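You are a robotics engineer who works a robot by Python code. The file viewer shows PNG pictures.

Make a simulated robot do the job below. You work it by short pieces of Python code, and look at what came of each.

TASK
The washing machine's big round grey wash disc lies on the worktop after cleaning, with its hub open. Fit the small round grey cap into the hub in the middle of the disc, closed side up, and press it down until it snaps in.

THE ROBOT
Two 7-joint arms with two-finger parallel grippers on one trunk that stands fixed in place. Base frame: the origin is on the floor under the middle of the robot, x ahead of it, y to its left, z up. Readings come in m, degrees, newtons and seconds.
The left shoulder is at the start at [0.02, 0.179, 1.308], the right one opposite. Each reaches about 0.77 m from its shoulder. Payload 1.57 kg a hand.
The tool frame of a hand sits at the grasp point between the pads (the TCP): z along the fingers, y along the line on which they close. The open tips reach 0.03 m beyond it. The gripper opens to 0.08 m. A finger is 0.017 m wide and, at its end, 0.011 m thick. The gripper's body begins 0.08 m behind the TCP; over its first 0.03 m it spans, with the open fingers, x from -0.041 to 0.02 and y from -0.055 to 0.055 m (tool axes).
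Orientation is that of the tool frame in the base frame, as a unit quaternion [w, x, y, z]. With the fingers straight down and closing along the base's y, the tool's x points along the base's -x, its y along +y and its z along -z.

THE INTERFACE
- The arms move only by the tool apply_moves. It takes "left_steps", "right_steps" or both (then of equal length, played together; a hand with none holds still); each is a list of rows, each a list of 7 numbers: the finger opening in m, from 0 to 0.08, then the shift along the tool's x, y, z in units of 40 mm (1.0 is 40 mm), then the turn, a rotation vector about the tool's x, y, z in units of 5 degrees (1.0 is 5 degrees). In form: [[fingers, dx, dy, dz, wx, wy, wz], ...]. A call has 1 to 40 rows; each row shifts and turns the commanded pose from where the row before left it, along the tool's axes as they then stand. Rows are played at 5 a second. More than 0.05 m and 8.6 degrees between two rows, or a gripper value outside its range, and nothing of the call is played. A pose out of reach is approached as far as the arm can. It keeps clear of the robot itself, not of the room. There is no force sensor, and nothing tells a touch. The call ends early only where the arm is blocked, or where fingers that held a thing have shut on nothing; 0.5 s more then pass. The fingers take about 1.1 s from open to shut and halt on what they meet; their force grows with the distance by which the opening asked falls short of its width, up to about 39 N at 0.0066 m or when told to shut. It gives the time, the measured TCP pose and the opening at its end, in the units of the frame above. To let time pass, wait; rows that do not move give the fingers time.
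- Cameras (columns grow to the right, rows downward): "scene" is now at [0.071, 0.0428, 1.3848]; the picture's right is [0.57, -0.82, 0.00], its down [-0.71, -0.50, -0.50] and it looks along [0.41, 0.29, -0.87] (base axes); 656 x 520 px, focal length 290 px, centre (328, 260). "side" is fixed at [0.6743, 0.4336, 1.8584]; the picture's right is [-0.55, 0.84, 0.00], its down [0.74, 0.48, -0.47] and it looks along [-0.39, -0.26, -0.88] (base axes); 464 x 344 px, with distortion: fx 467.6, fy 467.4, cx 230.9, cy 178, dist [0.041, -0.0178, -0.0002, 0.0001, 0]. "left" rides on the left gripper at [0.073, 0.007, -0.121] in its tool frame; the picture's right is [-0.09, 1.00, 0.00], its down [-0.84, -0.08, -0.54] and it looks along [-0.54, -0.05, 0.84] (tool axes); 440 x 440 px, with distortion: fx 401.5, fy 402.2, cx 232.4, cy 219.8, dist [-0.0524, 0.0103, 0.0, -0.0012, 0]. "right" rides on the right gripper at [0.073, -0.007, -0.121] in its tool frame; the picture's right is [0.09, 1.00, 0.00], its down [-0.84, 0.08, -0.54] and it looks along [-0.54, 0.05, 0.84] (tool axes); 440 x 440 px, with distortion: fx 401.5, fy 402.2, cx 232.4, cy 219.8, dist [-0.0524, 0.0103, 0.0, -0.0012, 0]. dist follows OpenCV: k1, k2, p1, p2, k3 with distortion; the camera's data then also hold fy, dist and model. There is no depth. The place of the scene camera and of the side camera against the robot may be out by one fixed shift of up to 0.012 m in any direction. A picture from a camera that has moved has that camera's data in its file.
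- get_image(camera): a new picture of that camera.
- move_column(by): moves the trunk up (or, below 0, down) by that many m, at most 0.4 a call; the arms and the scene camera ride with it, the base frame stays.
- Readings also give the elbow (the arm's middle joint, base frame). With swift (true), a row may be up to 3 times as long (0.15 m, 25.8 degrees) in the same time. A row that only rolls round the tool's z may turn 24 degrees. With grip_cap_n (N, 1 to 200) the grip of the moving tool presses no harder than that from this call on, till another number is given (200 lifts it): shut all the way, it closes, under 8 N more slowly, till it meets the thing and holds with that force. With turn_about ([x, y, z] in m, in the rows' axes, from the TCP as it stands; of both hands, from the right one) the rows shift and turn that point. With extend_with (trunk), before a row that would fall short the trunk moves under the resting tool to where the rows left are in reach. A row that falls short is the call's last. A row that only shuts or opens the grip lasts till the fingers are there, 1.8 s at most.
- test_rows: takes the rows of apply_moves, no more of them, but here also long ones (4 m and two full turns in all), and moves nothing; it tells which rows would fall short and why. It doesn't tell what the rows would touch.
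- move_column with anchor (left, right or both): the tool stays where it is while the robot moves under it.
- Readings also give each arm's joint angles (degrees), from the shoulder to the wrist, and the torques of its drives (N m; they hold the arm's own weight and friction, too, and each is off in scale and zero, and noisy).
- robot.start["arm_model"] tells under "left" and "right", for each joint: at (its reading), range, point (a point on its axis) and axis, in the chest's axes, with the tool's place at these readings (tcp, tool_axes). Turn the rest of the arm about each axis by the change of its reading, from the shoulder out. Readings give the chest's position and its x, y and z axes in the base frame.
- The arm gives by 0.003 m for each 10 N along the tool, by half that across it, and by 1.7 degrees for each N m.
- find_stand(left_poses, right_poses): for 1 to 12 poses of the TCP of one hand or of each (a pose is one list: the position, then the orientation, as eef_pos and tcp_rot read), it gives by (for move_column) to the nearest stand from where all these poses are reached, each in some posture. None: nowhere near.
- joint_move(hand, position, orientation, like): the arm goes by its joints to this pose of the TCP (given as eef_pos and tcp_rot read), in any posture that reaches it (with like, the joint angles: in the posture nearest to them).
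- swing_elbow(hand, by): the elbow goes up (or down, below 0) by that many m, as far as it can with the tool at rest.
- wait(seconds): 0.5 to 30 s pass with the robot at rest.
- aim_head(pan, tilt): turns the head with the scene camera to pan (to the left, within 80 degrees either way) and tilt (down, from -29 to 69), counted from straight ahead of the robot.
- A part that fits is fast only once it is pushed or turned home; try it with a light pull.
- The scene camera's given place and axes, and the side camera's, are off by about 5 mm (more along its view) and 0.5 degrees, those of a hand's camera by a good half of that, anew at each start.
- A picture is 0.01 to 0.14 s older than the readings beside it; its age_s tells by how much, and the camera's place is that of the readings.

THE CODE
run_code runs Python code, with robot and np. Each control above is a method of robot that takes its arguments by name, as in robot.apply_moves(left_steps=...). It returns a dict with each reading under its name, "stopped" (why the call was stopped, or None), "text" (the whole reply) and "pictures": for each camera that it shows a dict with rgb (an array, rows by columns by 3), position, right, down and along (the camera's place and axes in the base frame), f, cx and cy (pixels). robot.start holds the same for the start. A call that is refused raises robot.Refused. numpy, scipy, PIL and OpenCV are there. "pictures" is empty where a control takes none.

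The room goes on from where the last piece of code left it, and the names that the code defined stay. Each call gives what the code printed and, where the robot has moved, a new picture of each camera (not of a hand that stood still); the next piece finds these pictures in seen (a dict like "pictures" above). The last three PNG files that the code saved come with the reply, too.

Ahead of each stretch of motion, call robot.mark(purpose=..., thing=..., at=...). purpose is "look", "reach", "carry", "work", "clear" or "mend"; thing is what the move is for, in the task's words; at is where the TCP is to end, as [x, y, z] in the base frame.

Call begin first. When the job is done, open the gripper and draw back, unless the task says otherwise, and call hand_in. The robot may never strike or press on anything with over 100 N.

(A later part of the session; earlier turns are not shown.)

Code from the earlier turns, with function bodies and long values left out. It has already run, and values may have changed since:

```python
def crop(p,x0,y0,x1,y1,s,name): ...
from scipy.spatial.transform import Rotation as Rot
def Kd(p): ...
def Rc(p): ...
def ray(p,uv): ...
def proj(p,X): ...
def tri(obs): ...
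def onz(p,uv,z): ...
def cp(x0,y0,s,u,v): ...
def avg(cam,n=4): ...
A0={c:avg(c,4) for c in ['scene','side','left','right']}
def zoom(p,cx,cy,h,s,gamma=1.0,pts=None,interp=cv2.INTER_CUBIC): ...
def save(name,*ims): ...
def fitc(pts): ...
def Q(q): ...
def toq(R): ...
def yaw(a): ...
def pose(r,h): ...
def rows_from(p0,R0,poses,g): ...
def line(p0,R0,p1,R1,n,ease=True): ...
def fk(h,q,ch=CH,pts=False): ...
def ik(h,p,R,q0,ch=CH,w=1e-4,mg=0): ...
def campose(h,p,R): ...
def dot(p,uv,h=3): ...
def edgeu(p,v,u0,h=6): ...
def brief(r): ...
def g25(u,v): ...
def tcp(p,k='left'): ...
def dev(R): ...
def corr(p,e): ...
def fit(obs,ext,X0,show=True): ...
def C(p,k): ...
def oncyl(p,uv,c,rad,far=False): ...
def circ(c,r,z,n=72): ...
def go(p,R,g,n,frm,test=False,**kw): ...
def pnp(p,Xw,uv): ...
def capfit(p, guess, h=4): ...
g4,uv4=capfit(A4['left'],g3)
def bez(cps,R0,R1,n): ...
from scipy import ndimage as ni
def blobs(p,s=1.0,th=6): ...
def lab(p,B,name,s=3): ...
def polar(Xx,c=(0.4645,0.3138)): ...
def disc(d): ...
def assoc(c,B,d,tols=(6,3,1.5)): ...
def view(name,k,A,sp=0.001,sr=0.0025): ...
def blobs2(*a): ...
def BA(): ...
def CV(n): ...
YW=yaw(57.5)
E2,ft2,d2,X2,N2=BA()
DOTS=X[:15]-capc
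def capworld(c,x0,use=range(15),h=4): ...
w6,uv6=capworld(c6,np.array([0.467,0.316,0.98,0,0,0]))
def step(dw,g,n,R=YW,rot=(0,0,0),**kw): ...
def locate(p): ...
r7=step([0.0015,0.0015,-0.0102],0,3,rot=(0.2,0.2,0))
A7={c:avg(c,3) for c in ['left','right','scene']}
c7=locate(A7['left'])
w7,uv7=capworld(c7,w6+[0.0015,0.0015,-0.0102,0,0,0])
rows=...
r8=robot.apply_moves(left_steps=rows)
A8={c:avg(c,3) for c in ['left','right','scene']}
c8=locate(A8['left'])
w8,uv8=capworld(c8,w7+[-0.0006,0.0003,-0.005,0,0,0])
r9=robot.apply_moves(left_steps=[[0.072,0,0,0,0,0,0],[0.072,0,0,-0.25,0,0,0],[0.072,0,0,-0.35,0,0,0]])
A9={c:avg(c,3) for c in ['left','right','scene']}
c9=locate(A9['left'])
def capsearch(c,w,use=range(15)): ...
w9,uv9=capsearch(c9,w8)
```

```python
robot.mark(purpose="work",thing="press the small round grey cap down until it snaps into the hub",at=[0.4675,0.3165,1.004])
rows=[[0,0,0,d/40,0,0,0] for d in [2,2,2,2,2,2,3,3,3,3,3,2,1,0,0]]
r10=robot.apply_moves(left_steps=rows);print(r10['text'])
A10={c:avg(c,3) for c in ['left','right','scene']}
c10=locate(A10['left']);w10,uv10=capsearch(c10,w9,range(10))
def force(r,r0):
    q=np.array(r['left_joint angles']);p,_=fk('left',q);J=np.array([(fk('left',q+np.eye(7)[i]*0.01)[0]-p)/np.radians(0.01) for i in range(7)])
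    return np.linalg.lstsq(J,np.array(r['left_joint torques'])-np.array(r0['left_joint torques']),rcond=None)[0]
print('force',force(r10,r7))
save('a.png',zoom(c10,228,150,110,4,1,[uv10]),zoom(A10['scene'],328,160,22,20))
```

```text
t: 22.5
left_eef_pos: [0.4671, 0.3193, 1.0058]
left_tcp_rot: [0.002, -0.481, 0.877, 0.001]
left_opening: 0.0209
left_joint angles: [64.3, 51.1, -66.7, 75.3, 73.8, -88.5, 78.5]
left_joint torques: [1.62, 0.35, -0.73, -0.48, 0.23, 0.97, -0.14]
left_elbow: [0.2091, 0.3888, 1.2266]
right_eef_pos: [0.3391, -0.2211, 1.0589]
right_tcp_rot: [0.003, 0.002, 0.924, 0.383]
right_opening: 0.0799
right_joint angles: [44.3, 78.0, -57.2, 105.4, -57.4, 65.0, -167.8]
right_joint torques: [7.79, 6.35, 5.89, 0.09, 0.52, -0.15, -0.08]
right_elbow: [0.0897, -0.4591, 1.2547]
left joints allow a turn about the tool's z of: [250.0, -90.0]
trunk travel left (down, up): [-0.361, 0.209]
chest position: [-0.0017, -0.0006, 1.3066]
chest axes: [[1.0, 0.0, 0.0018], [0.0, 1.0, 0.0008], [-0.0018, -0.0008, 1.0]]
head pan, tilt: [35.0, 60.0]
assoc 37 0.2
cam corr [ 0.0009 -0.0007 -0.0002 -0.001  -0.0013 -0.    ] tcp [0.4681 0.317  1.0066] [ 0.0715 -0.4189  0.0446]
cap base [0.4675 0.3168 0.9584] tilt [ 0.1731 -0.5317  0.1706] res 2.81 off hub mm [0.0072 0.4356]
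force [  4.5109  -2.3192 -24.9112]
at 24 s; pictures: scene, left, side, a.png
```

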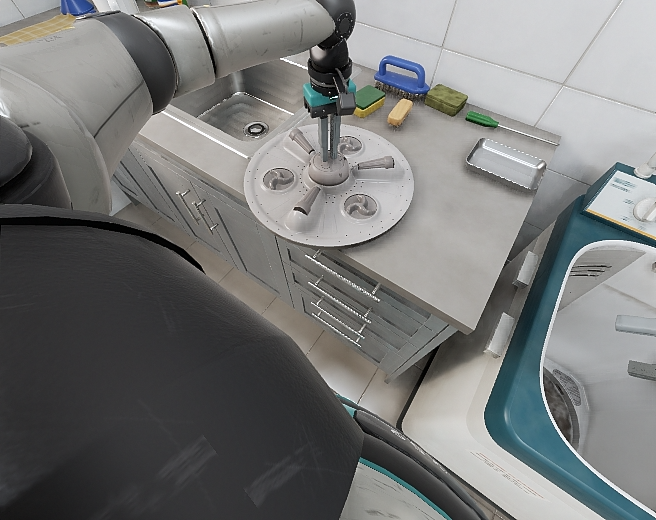

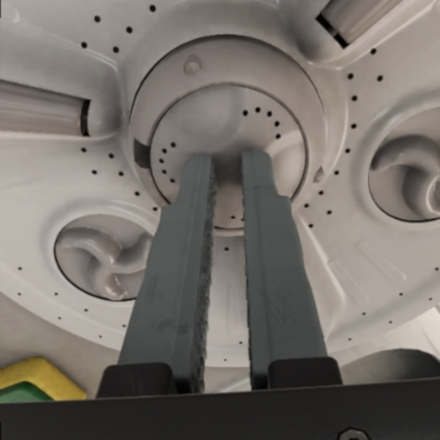

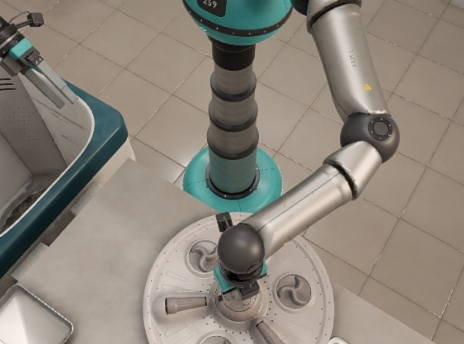

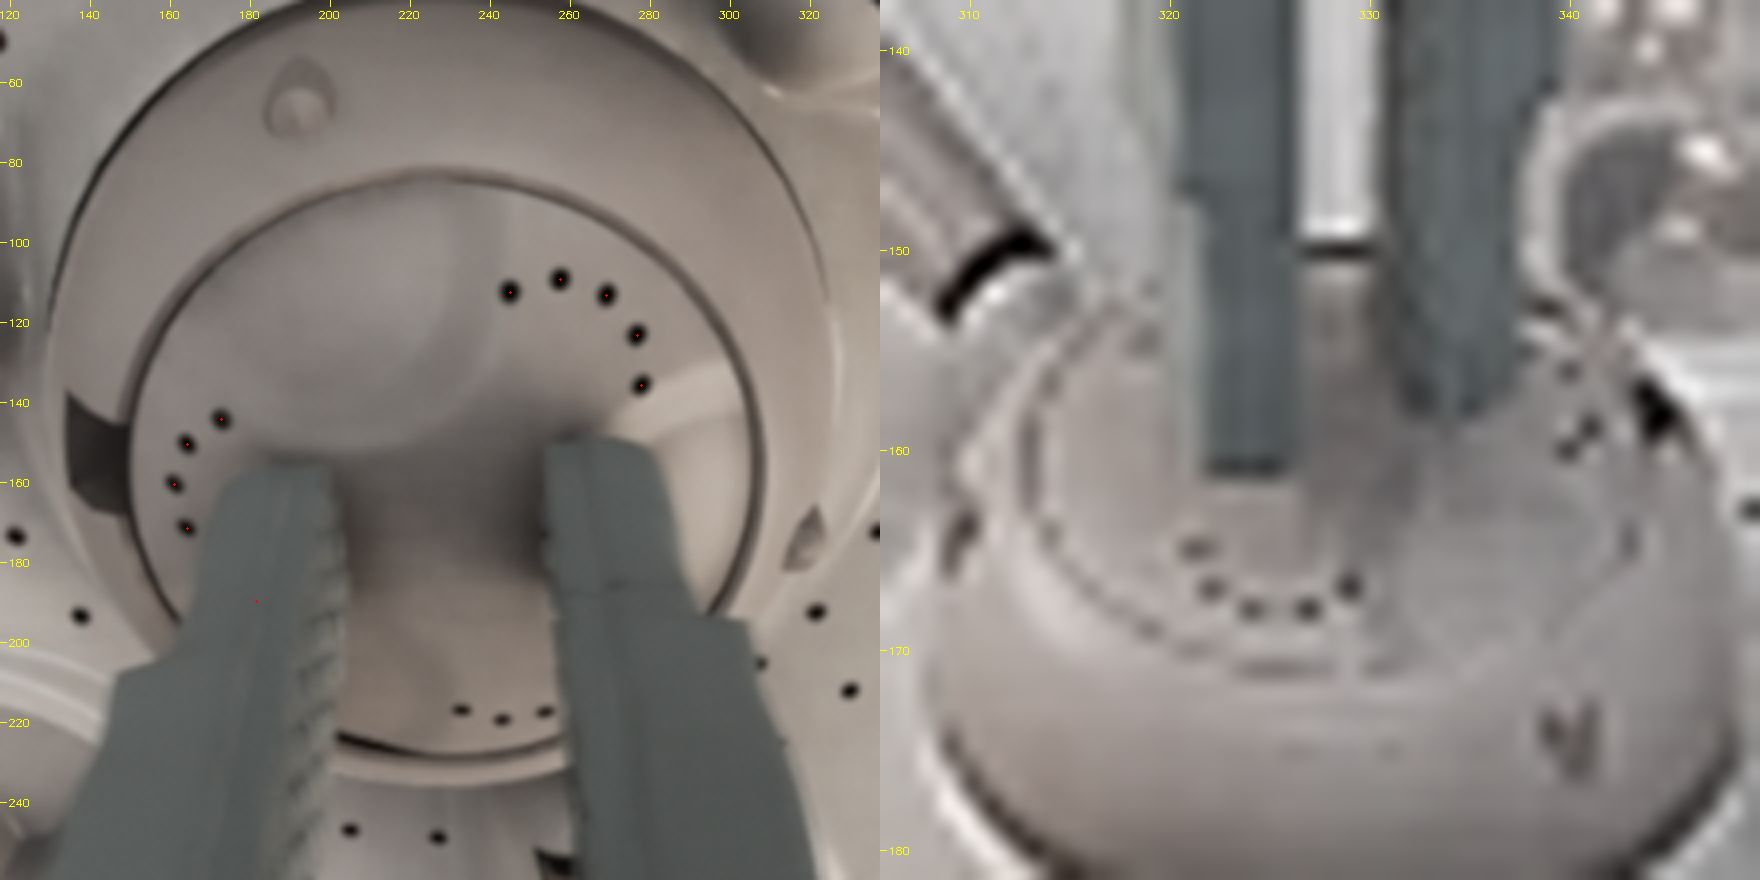

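```python
r11=robot.apply_moves(left_steps=[[0,0,0,d/40,0,0,0] for d in [3,3,3,0]]);brief(r11)
print('force',force(r11,r7),r11['chest axes'])
A11={c:avg(c,3) for c in ['left']}
c11=locate(A11['left']);w11,uv11=capsearch(c11,w9,[0,1,2,5,6,7,8,9,13,14])
```

```text
t 24.7 stopped None
  left_eef_pos [0.4672, 0.3193, 1.0061]
  left_tcp_rot [0.002, -0.48, 0.877, -0.003]
  left_opening 0.0
  left_joint angles [65.2, 51.1, -68.3, 74.4, 75.0, -87.5, 78.1]
  left_joint torques [-4.09, -1.74, -4.9, -1.71, -0.07, 1.61, 0.14]
  chest position [-0.0038, -0.0016, 1.3077]
force [  8.998  -2.923 -41.551] [[1.0, 0.0, 0.0031], [0.0, 1.0, 0.0015], [-0.0031, -0.0015, 1.0]]
assoc 35 0.21
cam corr [ 0.0004 -0.0005  0.0015 -0.0029 -0.0024 -0.0005] tcp [0.4667 0.3163 1.0079] [-0.1457 -0.2697 -0.0691]
cap base [0.4676 0.3168 0.9583] tilt [ 0.2271 -0.9186 -0.0404] res 1.64 off hub mm [0.1286 0.4476]
at 25 s; pictures: scene, left, side
```

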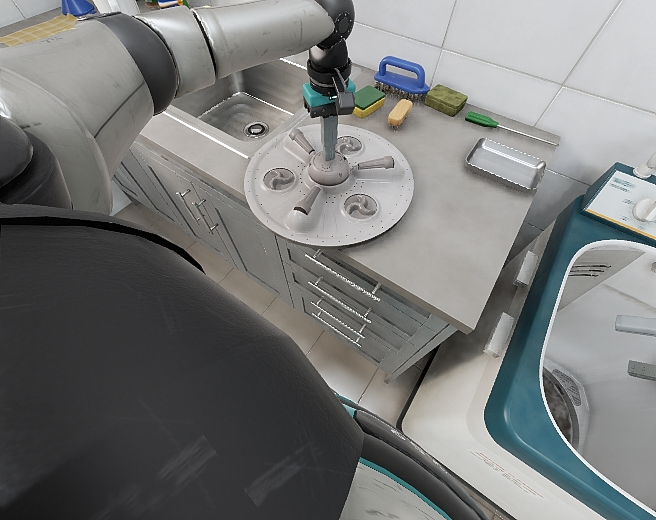

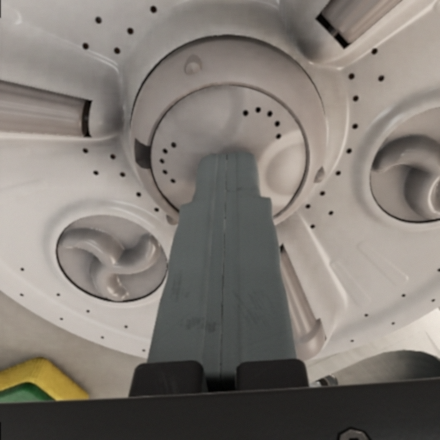

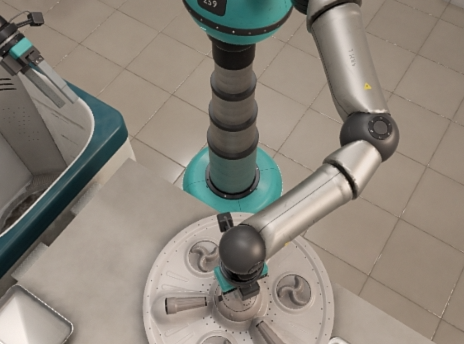

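```python
robot.mark(purpose="clear",thing="small round grey cap and wash disc",at=[0.445,0.3,1.115])
path=bez([[0,0,0],[0,0,0.05],[0,0,0.1],[-0.022,-0.017,0.132]],YW,YW,9)
r12=robot.apply_moves(left_steps=rows_from(np.zeros(3),YW,path,[0,0,0]+[0.08]*6),grip_cap_n=200);brief(r12)
A12={c:avg(c,3) for c in ['left','right','scene','side']}
c12=locate(A12['left']);w12,uv12=capworld(c12,w9,h=2)
save('a.png',zoom(A12['left'],*proj(c12,w9[:3])[0],80,4),zoom(A12['right'],415,140,32,10))
save('b.png',A0['side']['rgb'],A12['side']['rgb'])
```

```text
t 26.9 stopped None
  left_eef_pos [0.4448, 0.3006, 1.1161]
  left_tcp_rot [0.001, -0.48, 0.877, 0.002]
  left_opening 0.0799
  left_joint angles [73.9, 55.3, -62.8, 88.0, 80.1, -103.4, 86.7]
  left_joint torques [11.49, 2.46, 5.5, 0.62, 0.14, -0.05, 0.04]
  chest position [0.0005, 0.0001, 1.3074]
assoc 58 0.15
cam corr [ 0.002  -0.0008  0.0007 -0.0009 -0.0028 -0.0021] tcp [0.4462 0.2985 1.1168] [ 0.2626  0.0609 -0.1593]
cap base [0.4676 0.3168 0.9579] tilt [ 0.1417 -0.4551  0.1087] res 0.07 off hub mm [0.0992 0.4385]
at 27 s; pictures: scene, left, side, a.png, b.png
```

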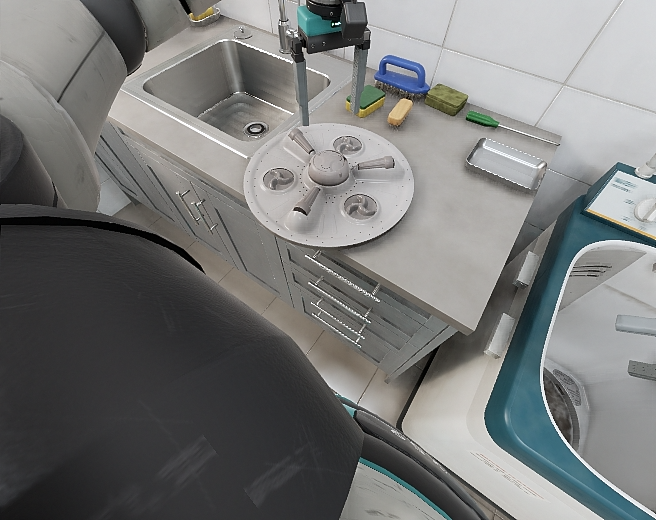

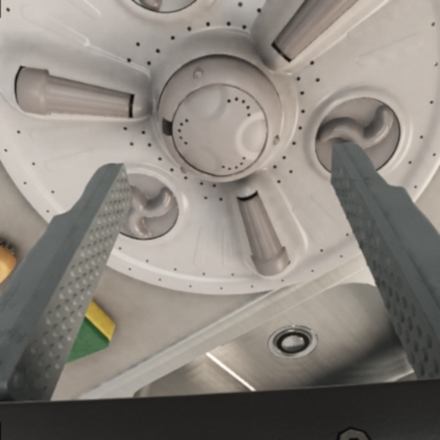

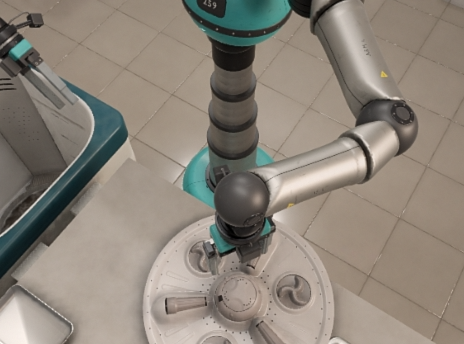

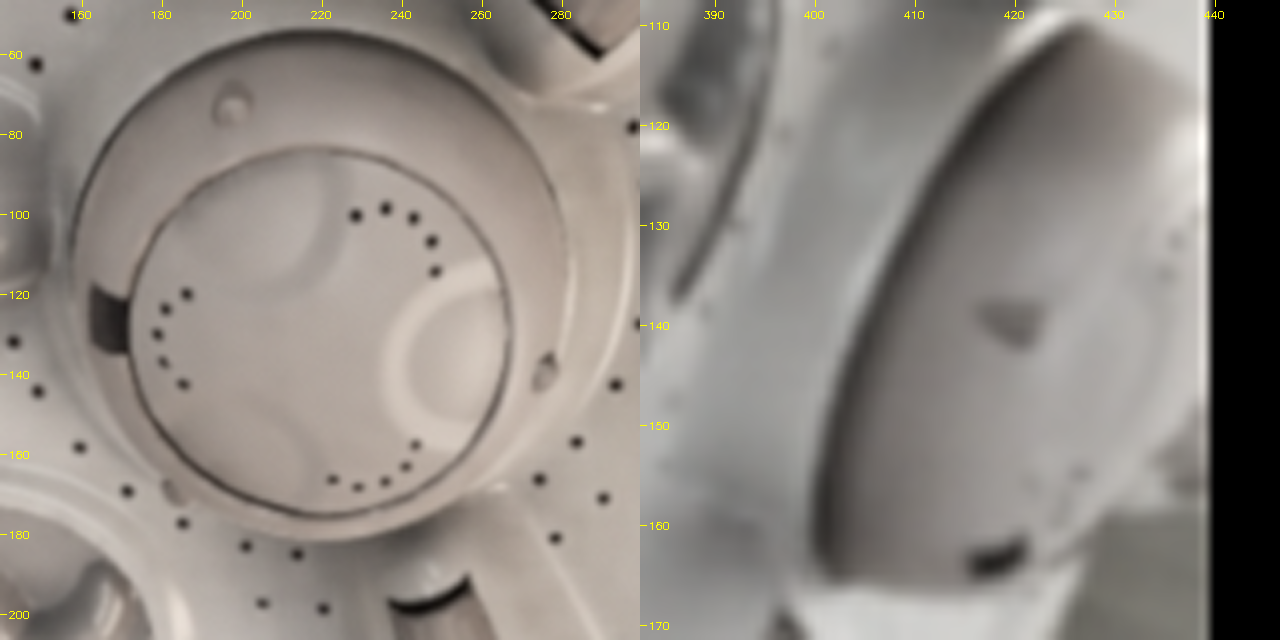

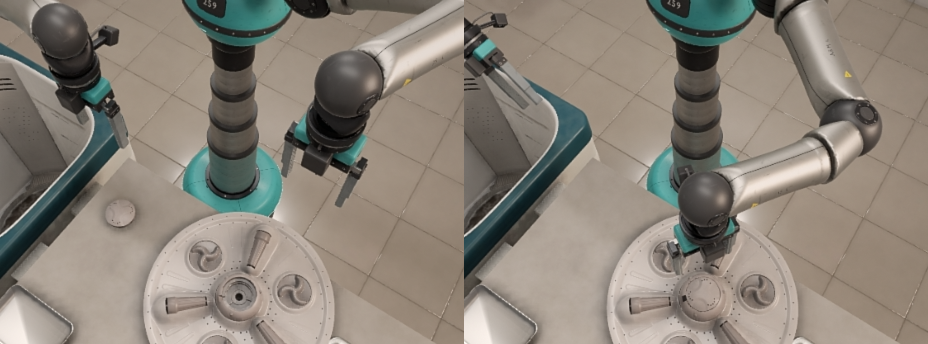

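Request:
hand_in()

```text
Handed in.
```

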